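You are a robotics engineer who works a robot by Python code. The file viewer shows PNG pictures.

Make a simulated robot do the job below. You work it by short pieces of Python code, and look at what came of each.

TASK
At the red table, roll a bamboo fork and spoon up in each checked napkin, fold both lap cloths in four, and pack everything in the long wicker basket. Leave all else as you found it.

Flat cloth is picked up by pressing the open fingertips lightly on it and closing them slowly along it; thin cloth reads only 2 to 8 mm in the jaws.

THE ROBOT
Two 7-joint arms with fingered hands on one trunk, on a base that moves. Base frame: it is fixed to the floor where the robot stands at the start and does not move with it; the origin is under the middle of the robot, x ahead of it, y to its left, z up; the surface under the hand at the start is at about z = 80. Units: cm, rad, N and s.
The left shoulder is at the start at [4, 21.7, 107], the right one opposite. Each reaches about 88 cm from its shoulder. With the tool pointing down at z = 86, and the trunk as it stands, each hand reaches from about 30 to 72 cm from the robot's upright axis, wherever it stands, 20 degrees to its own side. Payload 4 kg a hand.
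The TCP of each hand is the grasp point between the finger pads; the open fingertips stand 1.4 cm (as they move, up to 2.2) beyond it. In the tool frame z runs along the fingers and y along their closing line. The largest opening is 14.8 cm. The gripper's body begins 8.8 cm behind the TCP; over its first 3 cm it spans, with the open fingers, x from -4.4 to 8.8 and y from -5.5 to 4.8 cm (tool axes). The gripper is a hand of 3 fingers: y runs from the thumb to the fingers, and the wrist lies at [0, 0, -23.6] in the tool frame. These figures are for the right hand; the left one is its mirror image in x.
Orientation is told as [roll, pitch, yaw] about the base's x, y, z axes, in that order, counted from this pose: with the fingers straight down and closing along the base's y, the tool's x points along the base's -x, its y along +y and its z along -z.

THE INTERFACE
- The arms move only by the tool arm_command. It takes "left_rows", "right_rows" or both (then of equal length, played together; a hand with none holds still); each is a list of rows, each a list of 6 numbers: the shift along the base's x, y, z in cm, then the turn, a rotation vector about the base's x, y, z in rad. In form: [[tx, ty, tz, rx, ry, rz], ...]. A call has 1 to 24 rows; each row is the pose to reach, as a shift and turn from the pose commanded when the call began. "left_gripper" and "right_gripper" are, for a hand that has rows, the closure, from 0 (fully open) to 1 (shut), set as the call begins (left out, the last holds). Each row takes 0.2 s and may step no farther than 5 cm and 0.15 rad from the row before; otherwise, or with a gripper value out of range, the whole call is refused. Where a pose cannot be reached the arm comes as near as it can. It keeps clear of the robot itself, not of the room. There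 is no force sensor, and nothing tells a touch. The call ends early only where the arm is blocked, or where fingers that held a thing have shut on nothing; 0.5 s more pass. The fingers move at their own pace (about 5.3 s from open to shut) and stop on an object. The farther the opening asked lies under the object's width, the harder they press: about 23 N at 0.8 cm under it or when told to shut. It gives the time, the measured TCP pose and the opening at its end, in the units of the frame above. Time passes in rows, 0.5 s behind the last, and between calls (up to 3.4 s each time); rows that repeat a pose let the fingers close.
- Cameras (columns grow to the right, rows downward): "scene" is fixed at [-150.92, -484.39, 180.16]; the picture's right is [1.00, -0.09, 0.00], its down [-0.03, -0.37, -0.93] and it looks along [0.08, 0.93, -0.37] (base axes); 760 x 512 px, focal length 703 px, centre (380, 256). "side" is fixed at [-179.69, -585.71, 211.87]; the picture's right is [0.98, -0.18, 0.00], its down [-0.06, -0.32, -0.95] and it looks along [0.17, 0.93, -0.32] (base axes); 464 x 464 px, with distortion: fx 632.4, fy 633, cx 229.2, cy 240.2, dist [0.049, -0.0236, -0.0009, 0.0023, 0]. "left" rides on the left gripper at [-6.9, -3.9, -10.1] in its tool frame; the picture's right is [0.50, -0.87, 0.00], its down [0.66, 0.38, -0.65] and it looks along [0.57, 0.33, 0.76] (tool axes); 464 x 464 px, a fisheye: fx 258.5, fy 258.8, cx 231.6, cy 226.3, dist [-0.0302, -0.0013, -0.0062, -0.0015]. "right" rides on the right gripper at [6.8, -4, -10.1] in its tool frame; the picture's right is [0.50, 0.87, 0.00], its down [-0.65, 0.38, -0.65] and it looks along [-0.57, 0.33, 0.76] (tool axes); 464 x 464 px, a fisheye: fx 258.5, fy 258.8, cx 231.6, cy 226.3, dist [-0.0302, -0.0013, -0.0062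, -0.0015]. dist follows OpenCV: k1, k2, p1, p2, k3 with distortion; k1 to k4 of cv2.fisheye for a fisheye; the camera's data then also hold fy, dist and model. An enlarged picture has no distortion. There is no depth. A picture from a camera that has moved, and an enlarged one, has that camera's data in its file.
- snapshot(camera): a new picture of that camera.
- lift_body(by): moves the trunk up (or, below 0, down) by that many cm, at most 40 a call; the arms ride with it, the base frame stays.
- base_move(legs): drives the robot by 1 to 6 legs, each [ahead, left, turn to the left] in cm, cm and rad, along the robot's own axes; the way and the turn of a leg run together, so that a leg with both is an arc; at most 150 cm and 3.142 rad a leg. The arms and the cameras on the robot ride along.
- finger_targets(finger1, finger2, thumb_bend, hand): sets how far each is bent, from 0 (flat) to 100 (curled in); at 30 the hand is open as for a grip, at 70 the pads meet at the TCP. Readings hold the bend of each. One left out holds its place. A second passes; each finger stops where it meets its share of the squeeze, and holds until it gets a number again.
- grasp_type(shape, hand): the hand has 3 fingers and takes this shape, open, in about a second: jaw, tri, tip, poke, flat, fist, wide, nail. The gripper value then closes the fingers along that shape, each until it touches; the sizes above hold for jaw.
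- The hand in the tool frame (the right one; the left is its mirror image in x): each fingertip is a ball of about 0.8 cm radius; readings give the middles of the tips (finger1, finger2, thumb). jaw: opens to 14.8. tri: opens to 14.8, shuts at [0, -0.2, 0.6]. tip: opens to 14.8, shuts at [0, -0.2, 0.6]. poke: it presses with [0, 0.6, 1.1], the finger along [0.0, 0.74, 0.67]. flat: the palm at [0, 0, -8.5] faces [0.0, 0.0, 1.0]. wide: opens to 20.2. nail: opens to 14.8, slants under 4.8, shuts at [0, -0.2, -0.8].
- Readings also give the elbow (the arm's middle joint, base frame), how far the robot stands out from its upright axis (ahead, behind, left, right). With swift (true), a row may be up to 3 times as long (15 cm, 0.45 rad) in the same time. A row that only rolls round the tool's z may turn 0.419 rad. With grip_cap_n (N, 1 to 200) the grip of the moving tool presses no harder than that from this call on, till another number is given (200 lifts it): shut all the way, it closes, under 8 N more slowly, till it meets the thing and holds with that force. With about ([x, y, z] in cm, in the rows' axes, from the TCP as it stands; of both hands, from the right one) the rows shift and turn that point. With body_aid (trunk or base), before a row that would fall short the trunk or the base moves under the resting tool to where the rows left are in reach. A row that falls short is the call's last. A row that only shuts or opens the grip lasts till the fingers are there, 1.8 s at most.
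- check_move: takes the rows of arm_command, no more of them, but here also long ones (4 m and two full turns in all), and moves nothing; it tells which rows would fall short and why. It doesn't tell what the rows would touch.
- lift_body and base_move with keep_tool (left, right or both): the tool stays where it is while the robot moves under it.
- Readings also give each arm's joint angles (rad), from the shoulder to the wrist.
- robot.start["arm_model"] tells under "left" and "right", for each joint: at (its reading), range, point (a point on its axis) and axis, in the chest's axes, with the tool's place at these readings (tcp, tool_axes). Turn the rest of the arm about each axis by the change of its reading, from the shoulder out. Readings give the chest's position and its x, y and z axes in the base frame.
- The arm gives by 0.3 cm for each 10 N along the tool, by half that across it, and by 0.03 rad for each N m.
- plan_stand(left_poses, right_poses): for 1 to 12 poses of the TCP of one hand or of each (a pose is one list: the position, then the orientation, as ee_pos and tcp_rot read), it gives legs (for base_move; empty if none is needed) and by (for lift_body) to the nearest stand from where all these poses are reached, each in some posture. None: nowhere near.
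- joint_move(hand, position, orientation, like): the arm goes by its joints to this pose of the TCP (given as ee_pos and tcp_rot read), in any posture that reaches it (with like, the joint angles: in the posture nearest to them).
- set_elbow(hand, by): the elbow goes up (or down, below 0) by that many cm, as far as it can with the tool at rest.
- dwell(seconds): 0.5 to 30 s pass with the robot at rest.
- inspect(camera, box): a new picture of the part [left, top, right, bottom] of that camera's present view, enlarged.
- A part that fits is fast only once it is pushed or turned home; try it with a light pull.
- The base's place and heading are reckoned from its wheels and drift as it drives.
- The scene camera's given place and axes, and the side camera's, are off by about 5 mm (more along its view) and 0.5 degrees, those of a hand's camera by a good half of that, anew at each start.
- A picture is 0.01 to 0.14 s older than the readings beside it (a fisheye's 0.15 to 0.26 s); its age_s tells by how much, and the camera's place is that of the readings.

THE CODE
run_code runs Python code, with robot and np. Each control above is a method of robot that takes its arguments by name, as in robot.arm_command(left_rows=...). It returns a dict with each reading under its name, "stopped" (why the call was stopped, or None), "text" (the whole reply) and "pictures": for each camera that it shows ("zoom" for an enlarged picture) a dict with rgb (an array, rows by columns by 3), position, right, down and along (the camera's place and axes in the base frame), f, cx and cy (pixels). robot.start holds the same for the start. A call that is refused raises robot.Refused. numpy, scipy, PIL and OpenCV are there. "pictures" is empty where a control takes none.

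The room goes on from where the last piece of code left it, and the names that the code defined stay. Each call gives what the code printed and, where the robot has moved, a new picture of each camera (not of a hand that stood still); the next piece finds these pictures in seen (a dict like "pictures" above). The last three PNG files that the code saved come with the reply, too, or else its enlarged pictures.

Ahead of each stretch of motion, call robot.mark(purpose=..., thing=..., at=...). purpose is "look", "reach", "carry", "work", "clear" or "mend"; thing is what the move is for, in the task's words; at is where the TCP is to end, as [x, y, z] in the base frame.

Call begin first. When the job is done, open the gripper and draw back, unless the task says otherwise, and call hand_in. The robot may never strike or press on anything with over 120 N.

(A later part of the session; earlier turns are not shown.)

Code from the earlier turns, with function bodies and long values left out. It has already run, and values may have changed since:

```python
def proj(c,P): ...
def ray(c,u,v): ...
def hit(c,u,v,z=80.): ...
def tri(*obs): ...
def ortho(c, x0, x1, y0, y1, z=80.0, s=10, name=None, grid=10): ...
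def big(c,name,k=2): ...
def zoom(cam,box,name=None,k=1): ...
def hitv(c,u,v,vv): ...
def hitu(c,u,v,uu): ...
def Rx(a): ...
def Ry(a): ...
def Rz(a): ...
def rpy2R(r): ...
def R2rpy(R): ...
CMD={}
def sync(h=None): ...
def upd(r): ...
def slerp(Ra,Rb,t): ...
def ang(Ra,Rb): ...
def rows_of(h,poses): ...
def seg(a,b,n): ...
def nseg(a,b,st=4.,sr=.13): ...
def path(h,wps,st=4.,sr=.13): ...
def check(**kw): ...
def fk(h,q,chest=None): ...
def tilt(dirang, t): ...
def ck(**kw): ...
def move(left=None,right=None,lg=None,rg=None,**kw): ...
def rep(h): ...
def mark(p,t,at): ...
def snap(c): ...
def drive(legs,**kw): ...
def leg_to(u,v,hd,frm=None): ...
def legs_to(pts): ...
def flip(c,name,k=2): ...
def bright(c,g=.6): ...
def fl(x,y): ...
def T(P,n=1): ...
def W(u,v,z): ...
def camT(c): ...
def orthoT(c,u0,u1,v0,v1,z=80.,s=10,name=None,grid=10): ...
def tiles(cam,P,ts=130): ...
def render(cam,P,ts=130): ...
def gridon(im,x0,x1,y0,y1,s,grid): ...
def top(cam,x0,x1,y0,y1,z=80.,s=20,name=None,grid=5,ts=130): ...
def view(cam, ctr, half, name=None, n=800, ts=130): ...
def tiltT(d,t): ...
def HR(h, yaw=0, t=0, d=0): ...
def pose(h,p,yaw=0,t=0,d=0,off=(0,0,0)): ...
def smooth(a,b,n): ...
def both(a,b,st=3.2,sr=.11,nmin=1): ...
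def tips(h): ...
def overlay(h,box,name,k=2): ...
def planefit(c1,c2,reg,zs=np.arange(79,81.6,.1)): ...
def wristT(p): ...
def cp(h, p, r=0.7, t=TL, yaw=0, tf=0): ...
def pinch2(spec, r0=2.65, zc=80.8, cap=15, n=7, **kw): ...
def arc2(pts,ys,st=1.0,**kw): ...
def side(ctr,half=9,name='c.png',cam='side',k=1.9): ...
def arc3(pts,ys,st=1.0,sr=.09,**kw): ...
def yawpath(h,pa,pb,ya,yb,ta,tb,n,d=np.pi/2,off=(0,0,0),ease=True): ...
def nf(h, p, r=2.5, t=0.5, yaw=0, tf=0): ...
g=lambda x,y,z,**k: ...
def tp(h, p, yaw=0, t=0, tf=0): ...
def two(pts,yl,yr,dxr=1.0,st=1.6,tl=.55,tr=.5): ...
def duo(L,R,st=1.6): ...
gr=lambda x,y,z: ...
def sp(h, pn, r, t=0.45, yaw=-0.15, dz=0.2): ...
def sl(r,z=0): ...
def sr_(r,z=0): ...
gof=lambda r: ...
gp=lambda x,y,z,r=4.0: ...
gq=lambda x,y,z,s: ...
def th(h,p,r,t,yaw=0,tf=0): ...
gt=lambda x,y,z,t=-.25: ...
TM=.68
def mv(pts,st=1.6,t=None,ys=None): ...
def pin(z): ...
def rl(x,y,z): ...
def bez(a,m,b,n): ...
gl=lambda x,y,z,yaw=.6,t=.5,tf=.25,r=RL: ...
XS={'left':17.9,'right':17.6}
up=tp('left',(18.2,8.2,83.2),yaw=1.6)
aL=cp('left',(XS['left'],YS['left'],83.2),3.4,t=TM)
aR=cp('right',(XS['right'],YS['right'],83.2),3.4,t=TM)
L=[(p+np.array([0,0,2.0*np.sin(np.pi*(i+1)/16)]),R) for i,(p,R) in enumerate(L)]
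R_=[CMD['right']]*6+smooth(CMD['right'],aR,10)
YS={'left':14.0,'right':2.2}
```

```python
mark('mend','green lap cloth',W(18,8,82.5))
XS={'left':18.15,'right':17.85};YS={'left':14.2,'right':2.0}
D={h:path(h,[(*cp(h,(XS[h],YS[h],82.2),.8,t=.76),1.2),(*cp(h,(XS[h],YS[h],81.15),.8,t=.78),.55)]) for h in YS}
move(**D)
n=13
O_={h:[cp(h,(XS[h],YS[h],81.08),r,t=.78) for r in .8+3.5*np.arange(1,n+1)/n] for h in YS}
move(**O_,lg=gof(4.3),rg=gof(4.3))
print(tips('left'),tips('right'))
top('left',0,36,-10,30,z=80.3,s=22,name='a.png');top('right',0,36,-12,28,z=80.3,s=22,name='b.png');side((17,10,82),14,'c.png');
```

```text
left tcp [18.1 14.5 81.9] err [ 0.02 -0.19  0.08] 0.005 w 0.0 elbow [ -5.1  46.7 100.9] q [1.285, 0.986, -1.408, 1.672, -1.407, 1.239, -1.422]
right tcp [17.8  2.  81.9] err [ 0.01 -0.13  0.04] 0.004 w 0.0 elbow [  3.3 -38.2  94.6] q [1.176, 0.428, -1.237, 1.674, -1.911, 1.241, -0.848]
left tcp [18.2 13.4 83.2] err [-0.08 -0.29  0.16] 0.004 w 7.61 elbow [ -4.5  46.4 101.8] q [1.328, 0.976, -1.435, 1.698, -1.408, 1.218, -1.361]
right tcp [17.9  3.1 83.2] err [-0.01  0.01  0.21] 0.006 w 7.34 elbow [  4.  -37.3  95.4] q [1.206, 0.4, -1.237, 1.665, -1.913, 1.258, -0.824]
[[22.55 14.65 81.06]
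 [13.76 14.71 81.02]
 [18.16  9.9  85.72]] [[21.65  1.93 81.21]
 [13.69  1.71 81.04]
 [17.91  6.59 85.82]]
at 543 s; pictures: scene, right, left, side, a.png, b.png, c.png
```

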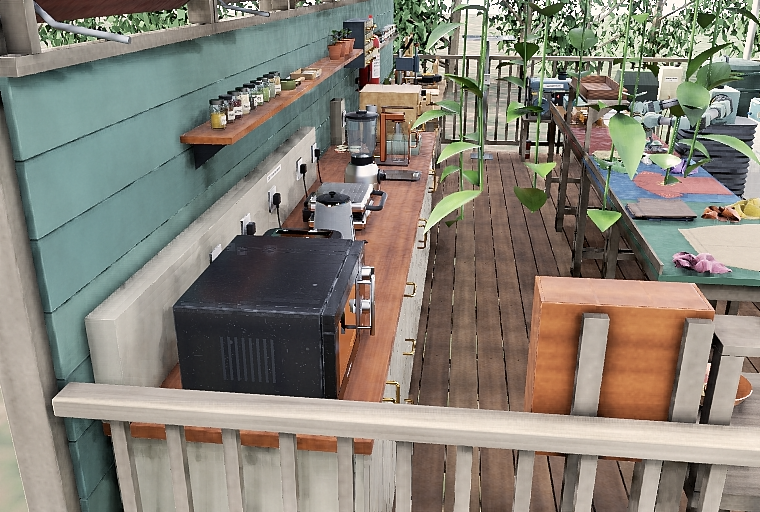

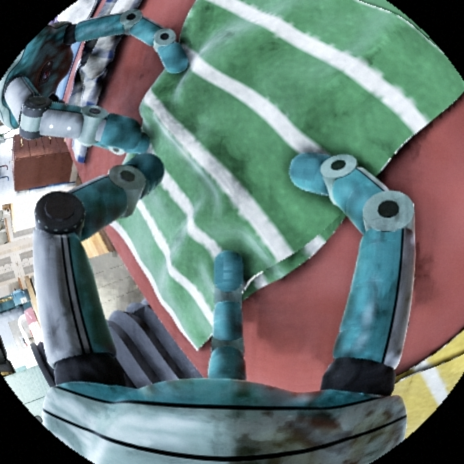

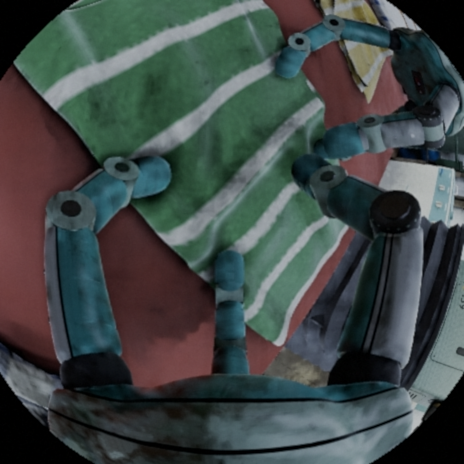

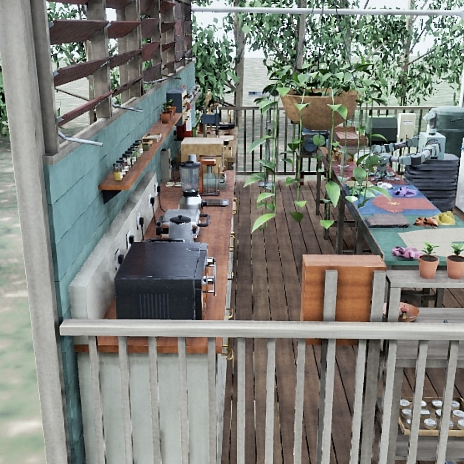

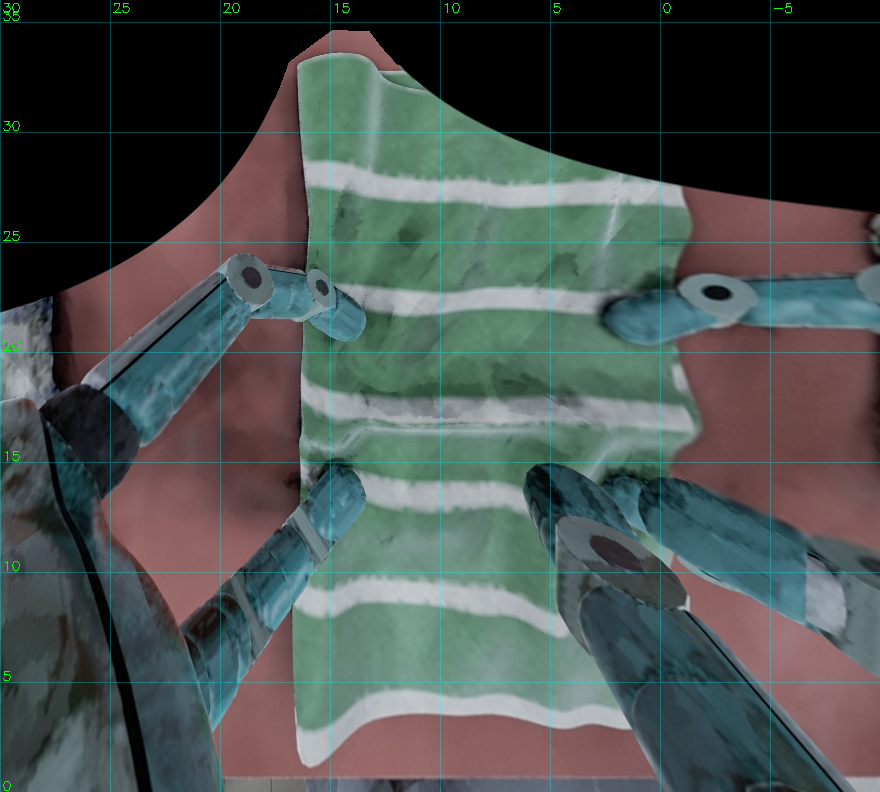

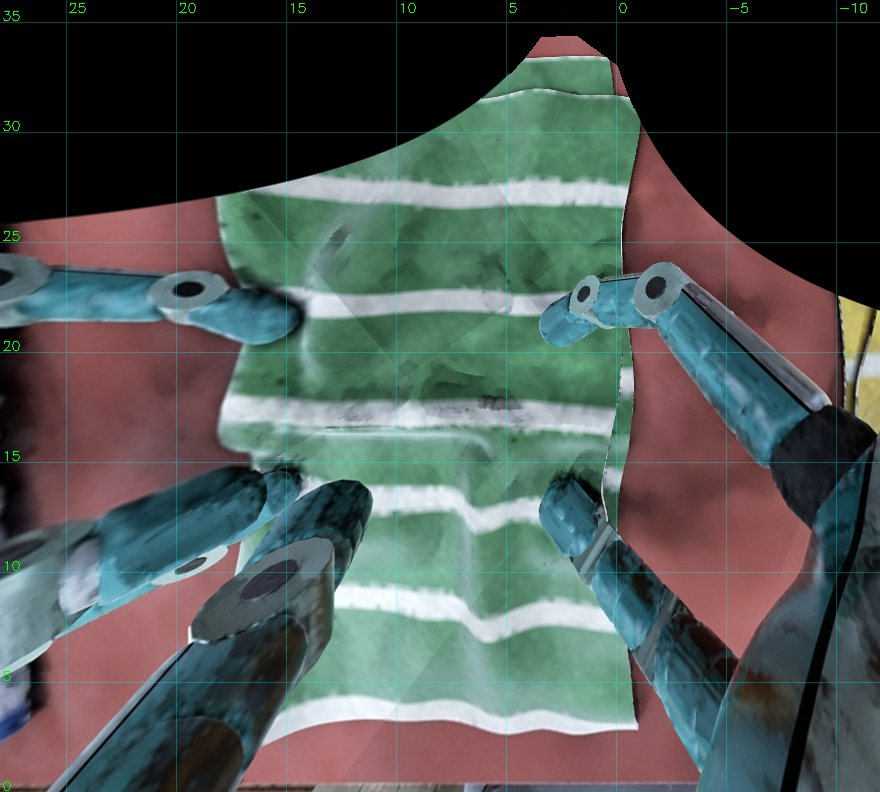

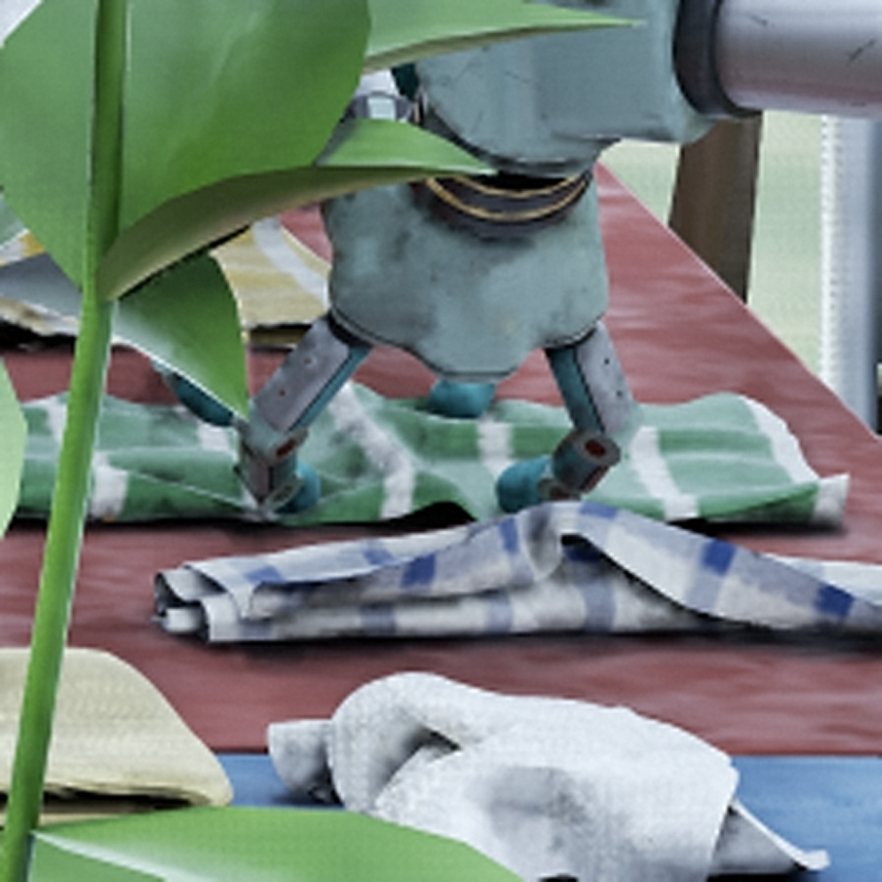

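```python
mark('mend','green lap cloth',W(18,8,81.7))
XS={'left':18.0,'right':17.75};YS={'left':14.3,'right':2.1}
move(**{h:[cp(h,(XS[h],YS[h],80.8),4.4,t=.78)] for h in YS})
n=14
C_={h:[cp(h,(XS[h],YS[h],80.8),r,t=.78) for r in 4.4-3.7*np.arange(1,n+1)/n] for h in YS}
for h in YS: C_[h]+=[C_[h][-1]]*2
move(**C_,lg=1,rg=1,grip_cap_n=15)
for h in('left','right'):
    t_=tips(h);print(t_,np.linalg.norm(t_[0]-t_[1]))
view('left',(18,13,82),7,'a.png');view('right',(18,1,82),5,'b.png');side((17,10,83),12,'c.png');
```

```text
left tcp [18.  13.3 82.9] err [-0.01 -0.18  0.15] 0.004 w 6.8 elbow [ -4.7  46.5 101.6] q [1.321, 0.979, -1.433, 1.707, -1.408, 1.21, -1.36]
right tcp [17.7  3.2 82.9] err [ 0.04 -0.01  0.16] 0.004 w 6.99 elbow [  3.9 -37.3  95.2] q [1.199, 0.4, -1.239, 1.67, -1.922, 1.25, -0.815]
left tcp [18.  14.5 81.7] err [ 0.   -0.02  0.19] 0.005 w 0.0 elbow [ -5.2  46.8 101.1] q [1.29, 0.991, -1.431, 1.676, -1.389, 1.213, -1.421]
right tcp [17.6  2.2 81.7] err [ 0.05 -0.25  0.26] 0.007 w 0.0 elbow [  3.3 -38.2  94.4] q [1.171, 0.428, -1.241, 1.677, -1.913, 1.23, -0.843]
[[18.6  14.24 81.05]
 [16.72 14.11 81.  ]
 [18.02 13.41 81.64]] 1.8851525137240248
[[18.75  2.46 81.03]
 [16.98  2.57 81.48]
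 [17.63  3.32 81.84]] 1.829617446353199
at 547 s; pictures: scene, right, left, side, a.png, b.png, c.png
```

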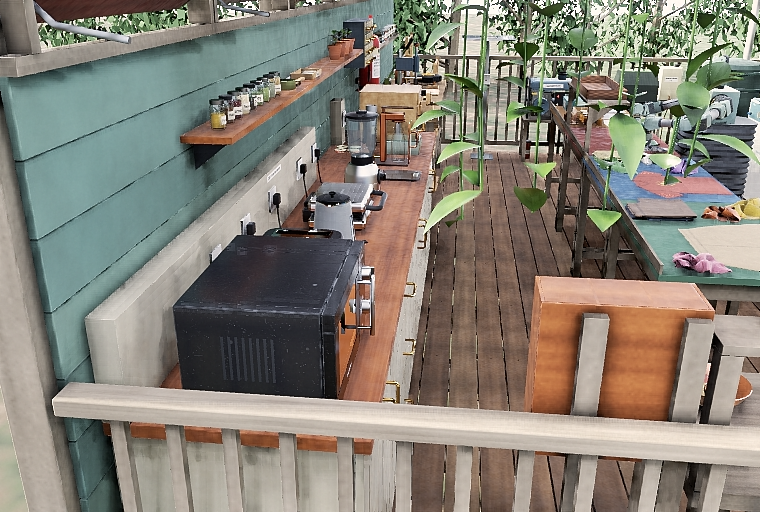

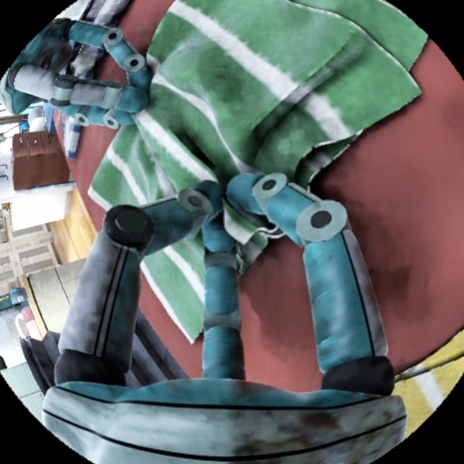

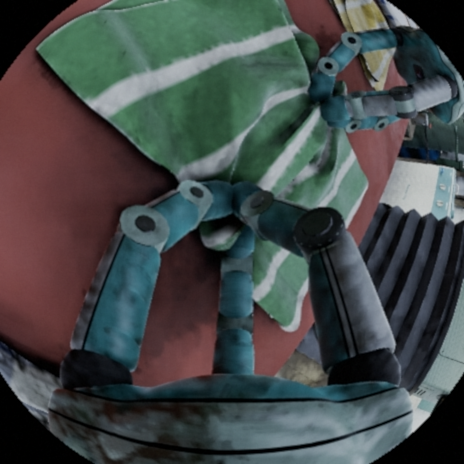

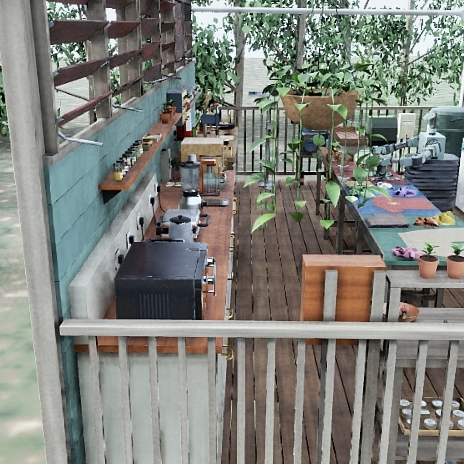

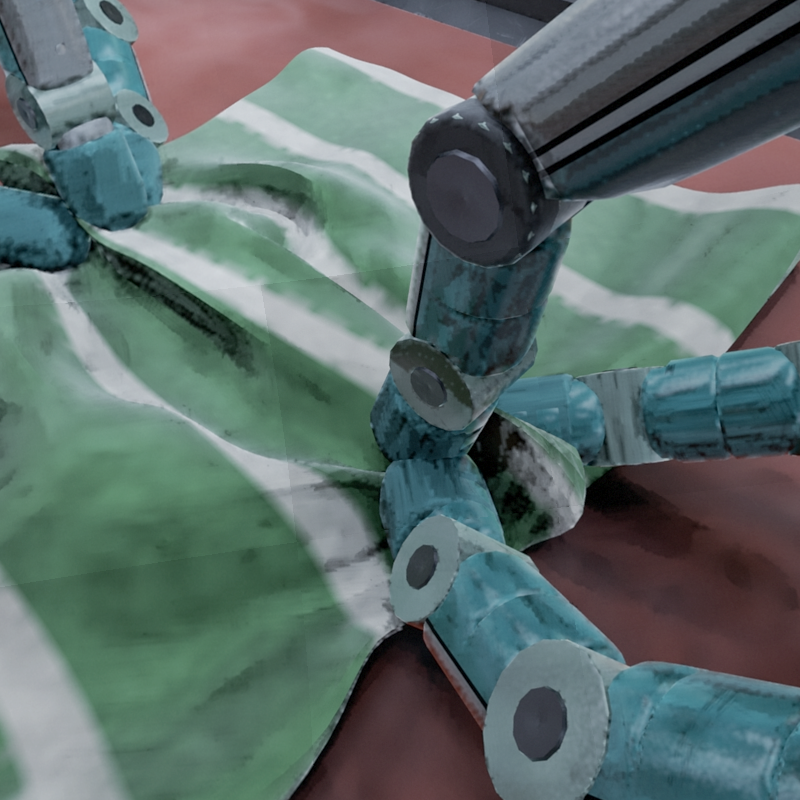

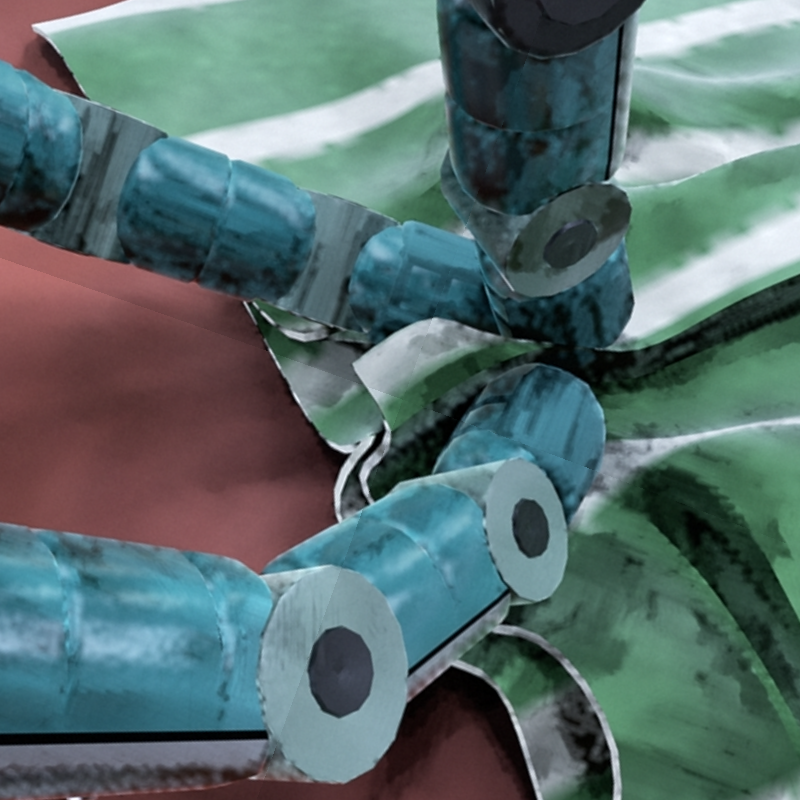

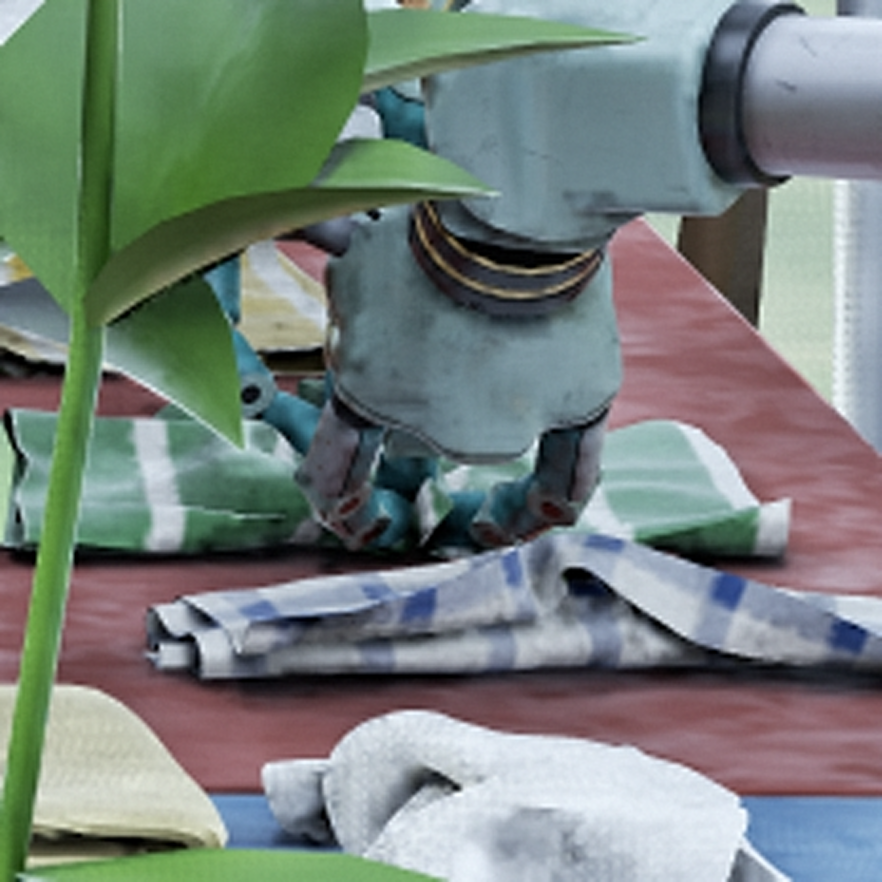

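```python
mark('work','green lap cloth',W(16.5,8,89))
move(**mv([(17.9,81.7,0),(17.7,83.2,0),(16.8,88,0)],st=1.1,t=.76))
for h in('left','right'):
    t_=tips(h);print(t_,np.linalg.norm(t_[0]-t_[1]))
view('left',(17,11,84),11,'a.png');view('right',(17,3,84),11,'b.png');side((17,10,84),12,'c.png');
```

```text
left tcp [16.7 14.5 88.5] err [ 0.04 -0.12 -0.17] 0.005 w 0.0 elbow [ -5.6  47.6 104.3] q [1.426, 1.028, -1.403, 1.77, -1.421, 1.33, -1.304]
right tcp [16.7  2.2 88.6] err [ 0.08 -0.21 -0.08] 0.003 w 0.0 elbow [  4.5 -38.4  98.8] q [1.304, 0.431, -1.215, 1.749, -1.887, 1.333, -0.75]
[[17.29 14.35 87.85]
 [15.55 14.24 87.82]
 [16.7  13.51 88.43]] 1.743731630727617
[[17.67  2.42 87.96]
 [15.95  2.49 88.21]
 [16.77  3.21 88.63]] 1.7394826817189093
at 550 s; pictures: scene, right, left, side, a.png, b.png, c.png
```

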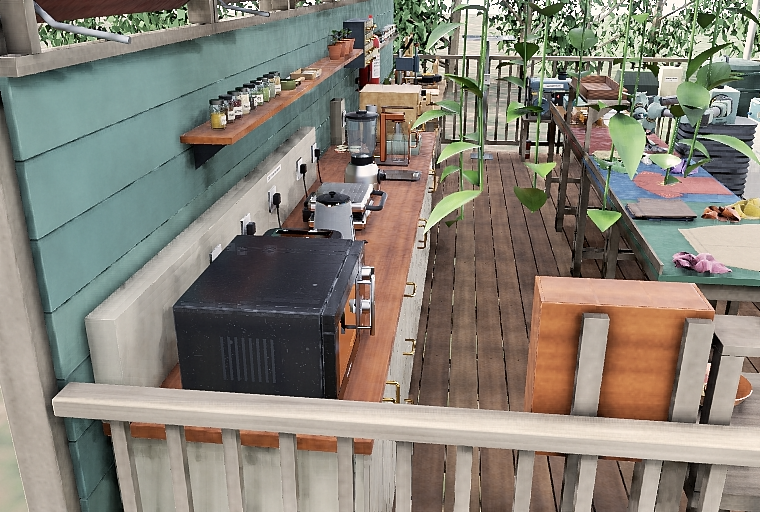

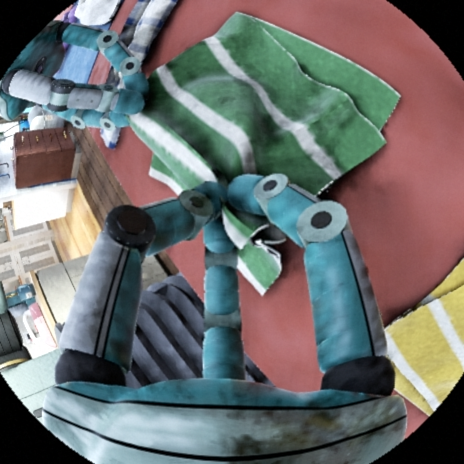

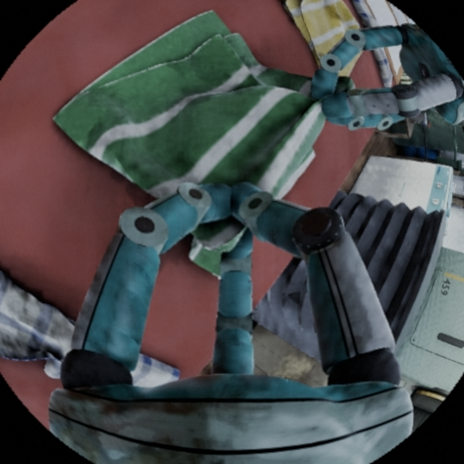

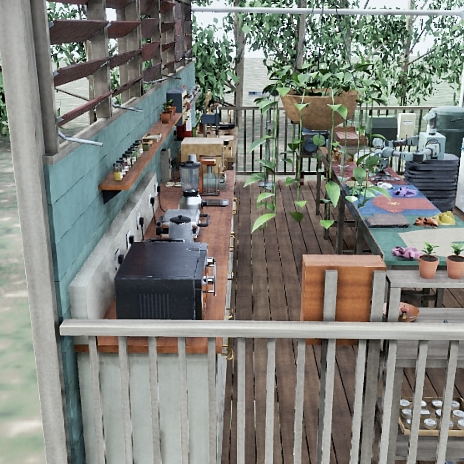

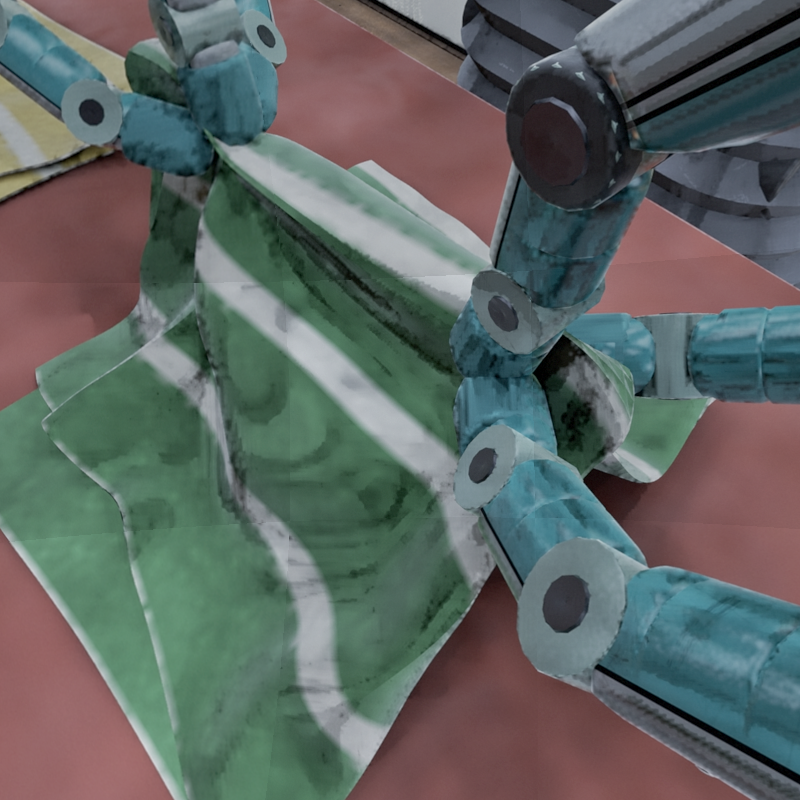

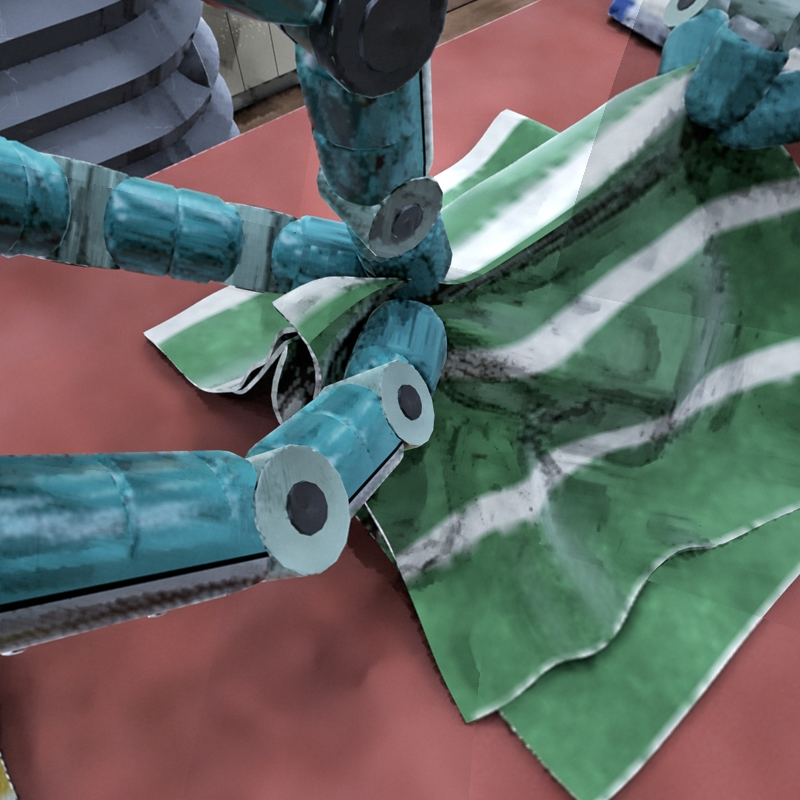

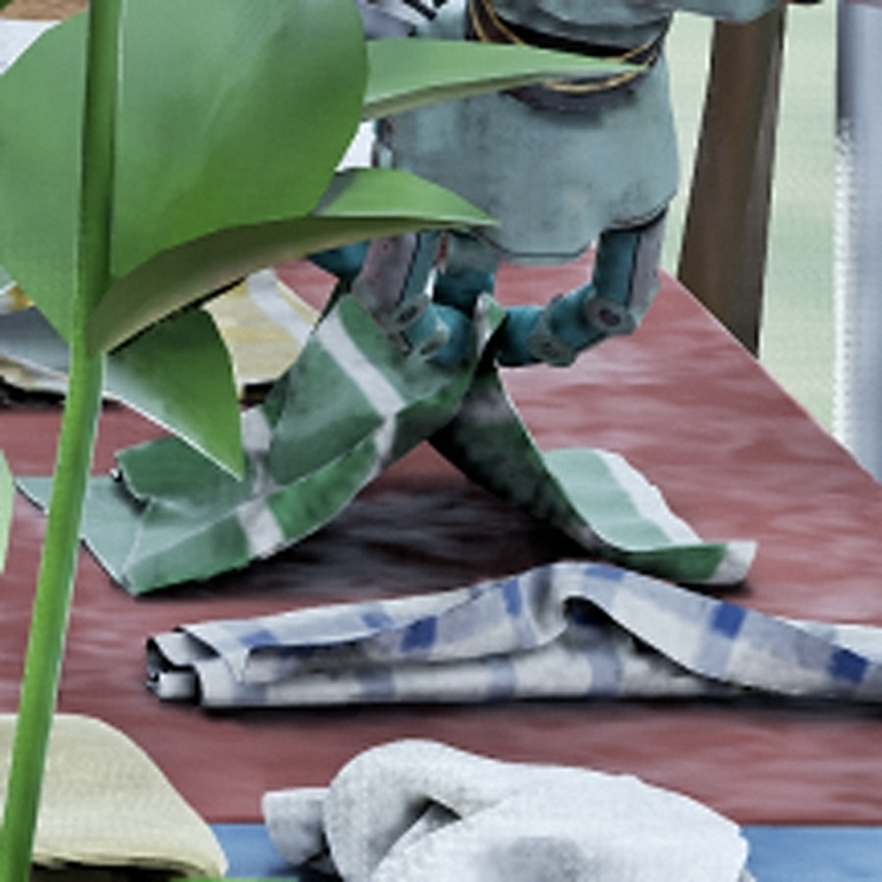

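```python
mark('work','green lap cloth',W(9,8,97.5))
P=mv([(15,92,-.15),(12,95.5,-.35),(9,97,-.5)],st=1.6,t=.72)
print(ck(**P))
move(**P)
for h in('left','right'):
    t_=tips(h);print(t_,np.linalg.norm(t_[0]-t_[1]))
view('left',(9,10,88),13,'a.png');view('right',(9,4,88),13,'b.png');side((9,10,88),13,'c.png');
```

```text
['every row is in reach']
left tcp [ 9.4 14.5 97.5] err [-0.05 -0.07 -0.1 ] 0.005 w 0.0 elbow [ -4.4  46.7 108.6] q [1.632, 0.988, -1.456, 1.716, -1.253, 1.789, -1.148]
right tcp [ 9.3  2.1 97.6] err [ 0.01 -0.13  0.  ] 0.006 w 0.0 elbow [  6.  -36.5 102.6] q [1.41, 0.372, -1.112, 1.677, -1.58, 1.648, -0.579]
[[ 9.54 14.32 96.66]
 [ 7.99 14.22 97.45]
 [ 9.35 13.53 97.39]] 1.7425842877749147
[[ 9.86  2.35 96.56]
 [ 8.46  2.45 97.6 ]
 [ 9.37  3.18 97.55]] 1.746882938264605
at 554 s; pictures: scene, right, left, side, a.png, b.png, c.png
```

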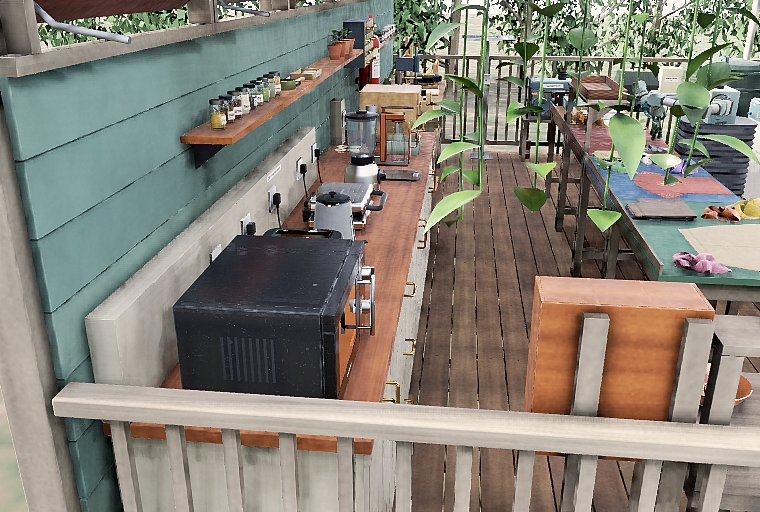

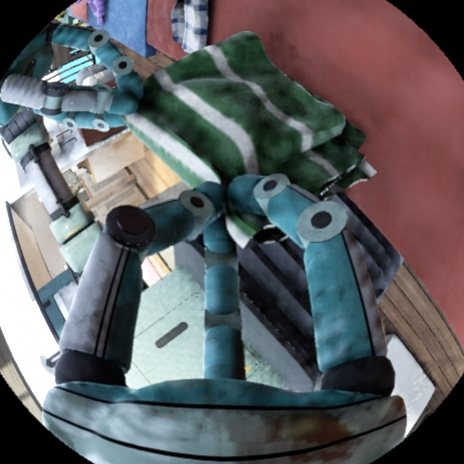

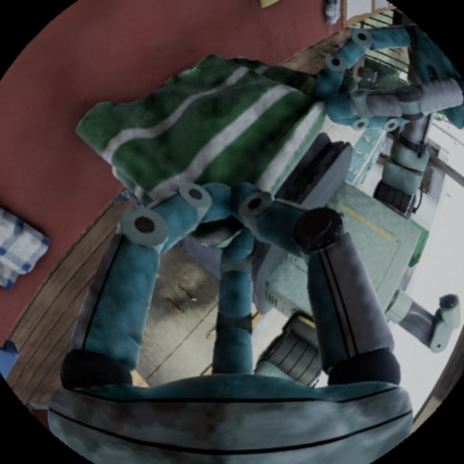

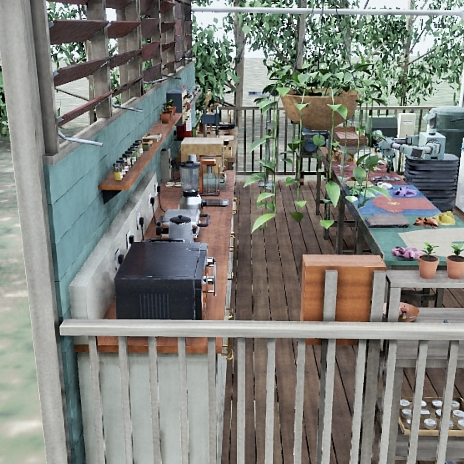

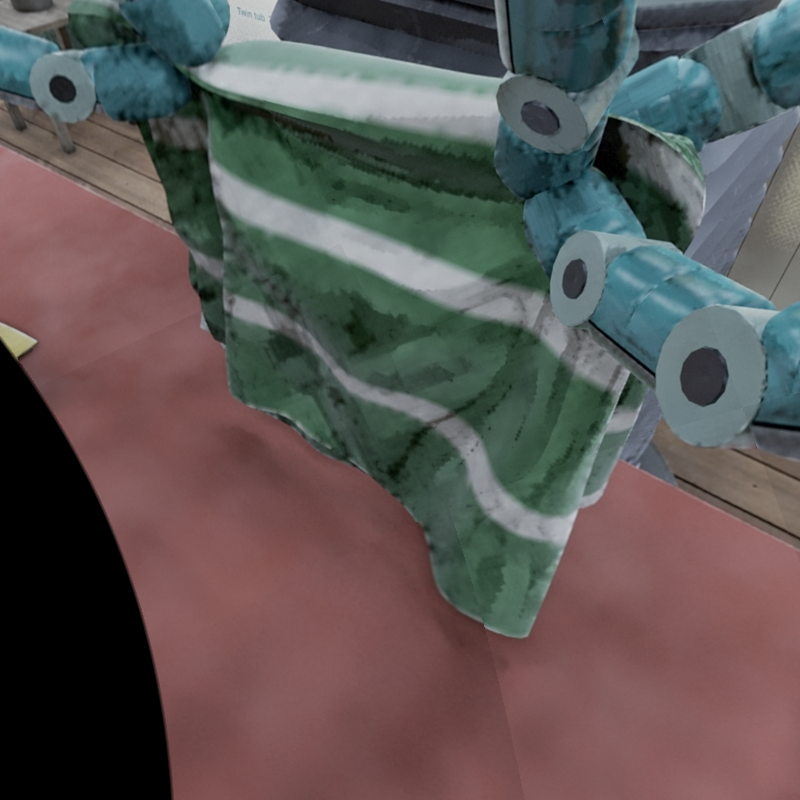

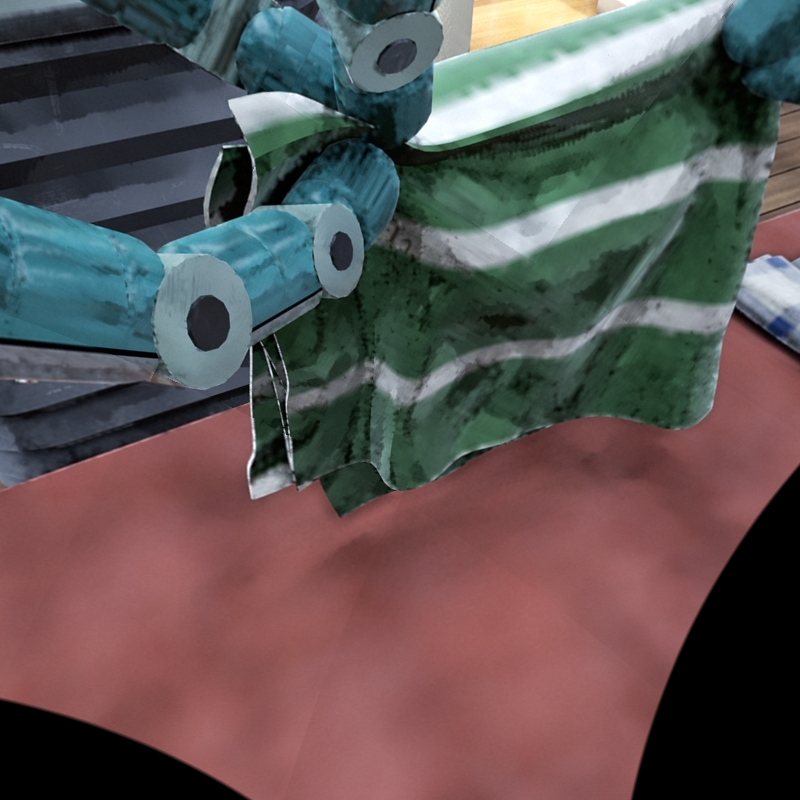

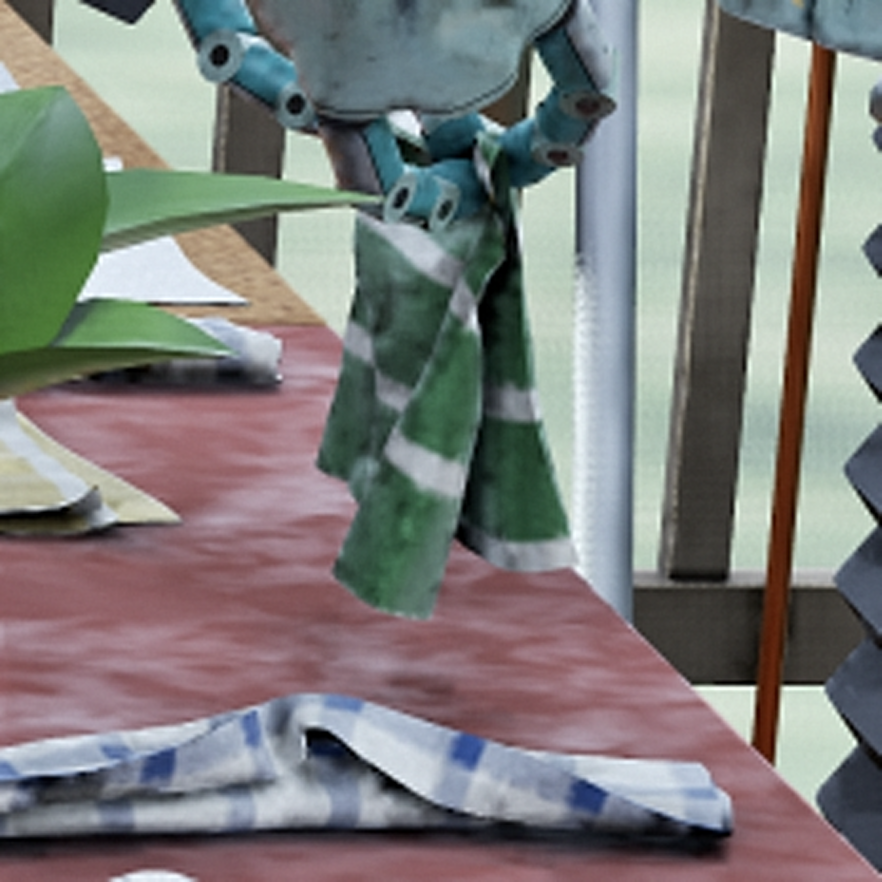

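```python
mark('work','green lap cloth',W(18,8,93))
move(**mv([(10,95,-.55),(13,94.1,-.52),(16.5,93.2,-.42),(18,92.4,-.36)],st=1.4,t=.72))
view('left',(15,10,85),13,'a.png');view('right',(15,4,85),13,'b.png');side((15,10,86),13,'c.png');
```

```text
left tcp [18.2 14.5 93. ] err [ 0.01 -0.07 -0.1 ] 0.009 w 0.0 elbow [ -0.4  42.9 107.4] q [1.581, 0.836, -1.496, 1.405, -1.367, 1.796, -1.401]
right tcp [18.2  2.2 93.1] err [ 0.05 -0.18  0.  ] 0.006 w 0.0 elbow [  6.7 -34.1 102.8] q [1.426, 0.304, -1.21, 1.356, -1.632, 1.653, -0.93]
at 556 s; pictures: scene, right, left, side, a.png, b.png, c.png
```

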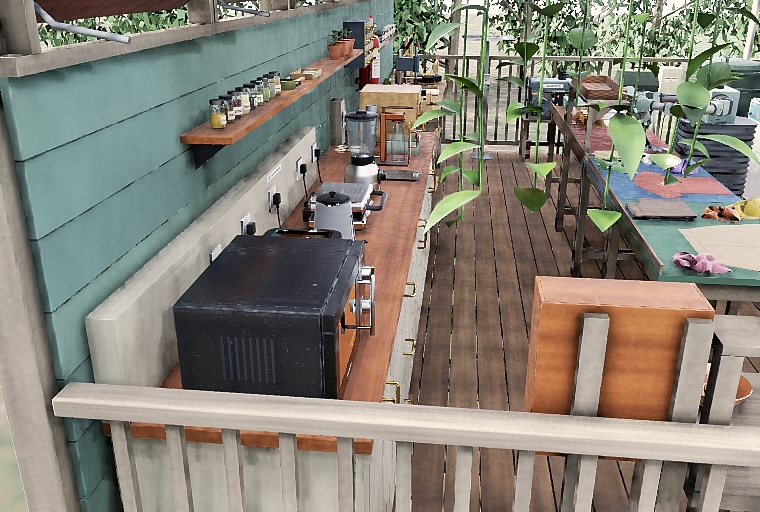

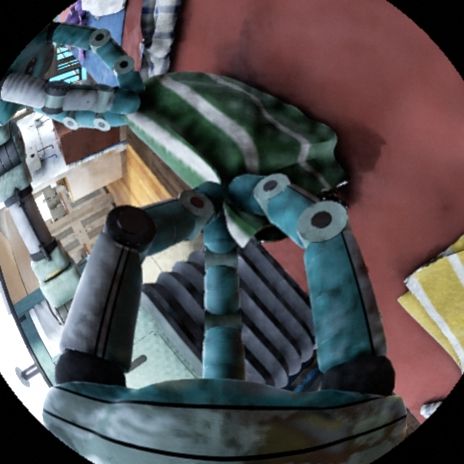

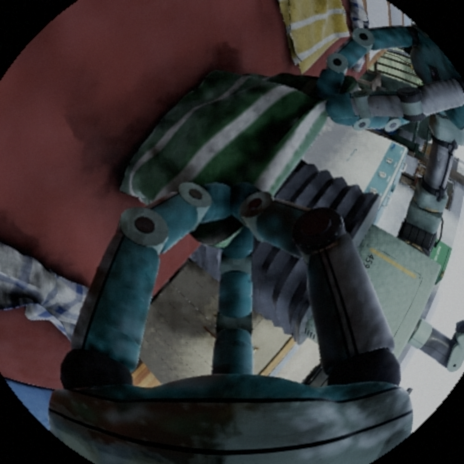

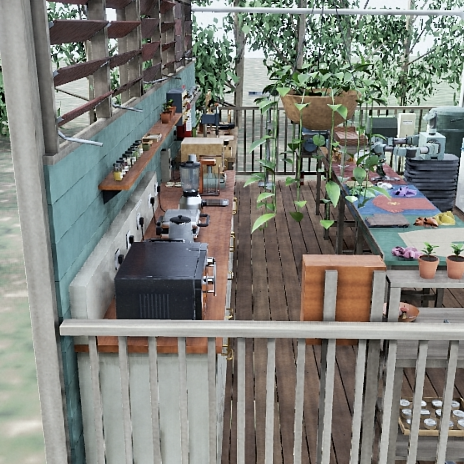

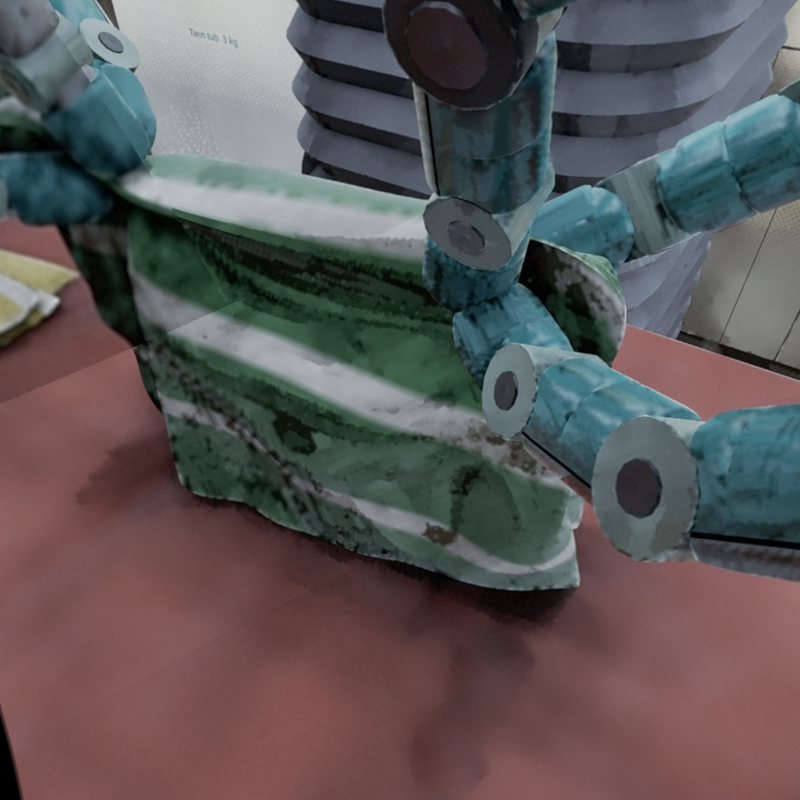

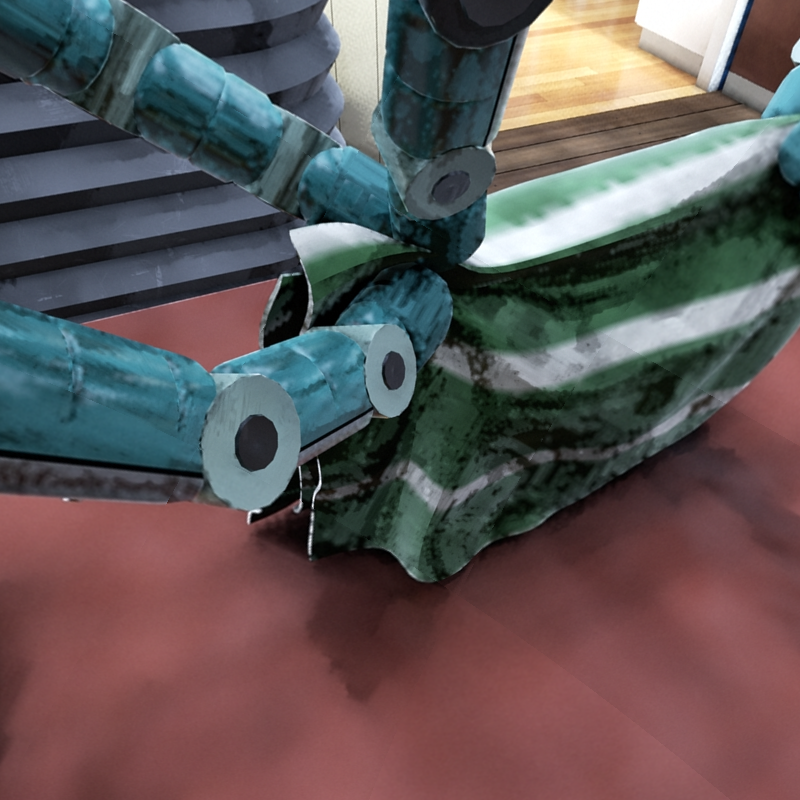

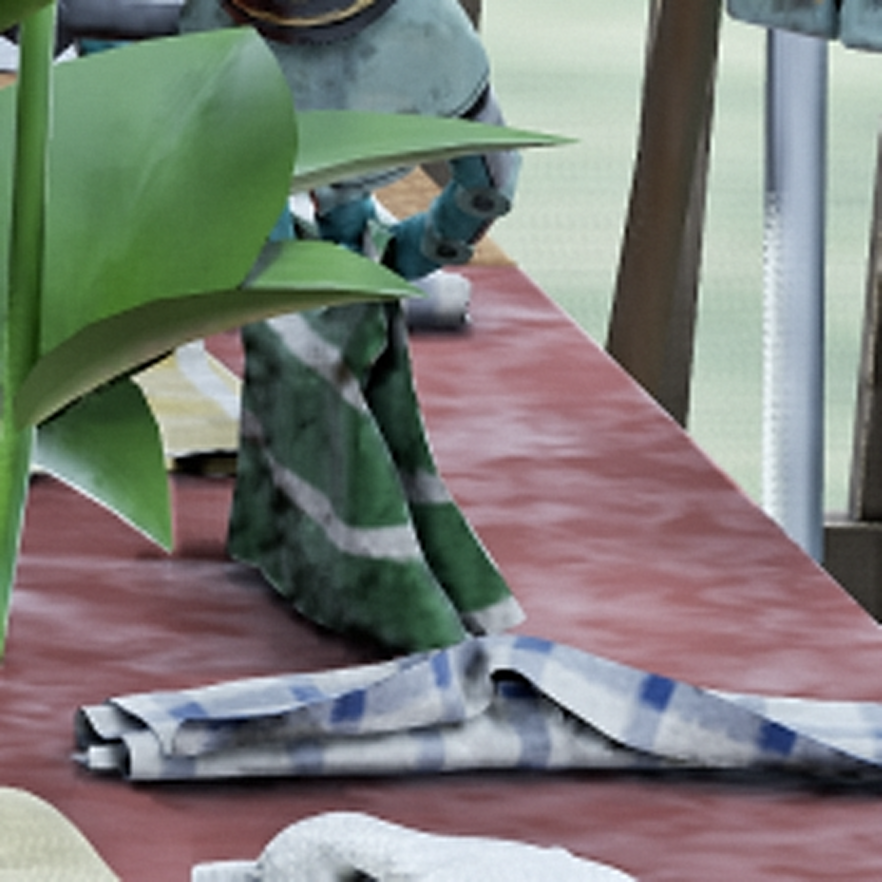

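```python
P=mv([(21.5,91.2,-.28),(24.5,89.3,-.2),(27,86.6,-.15),(28.6,84.2,-.15),(29.3,82.7,-.15)],st=1.4,t=.72)
print(ck(**P))
mark('work','green lap cloth',W(29.3,8,83.4))
move(**P)
top('left',8,38,-8,24,z=80.5,s=26,name='a.png');top('right',8,38,-8,24,z=80.5,s=26,name='b.png');side((22,10,83),12,'c.png');
```

```text
['every row is in reach']
left tcp [29.4 14.5 83.4] err [ 0.03 -0.08 -0.05] 0.005 w 0.0 elbow [  4.5  35.7 103.2] q [1.45, 0.597, -1.513, 0.887, -1.428, 1.707, -1.806]
right tcp [29.3  2.2 83.5] err [ 0.03 -0.21  0.08] 0.007 w 0.0 elbow [  7.5 -27.1 100.8] q [1.382, 0.117, -1.295, 0.789, -1.669, 1.566, -1.438]
at 560 s; pictures: scene, right, left, side, a.png, b.png, c.png
```

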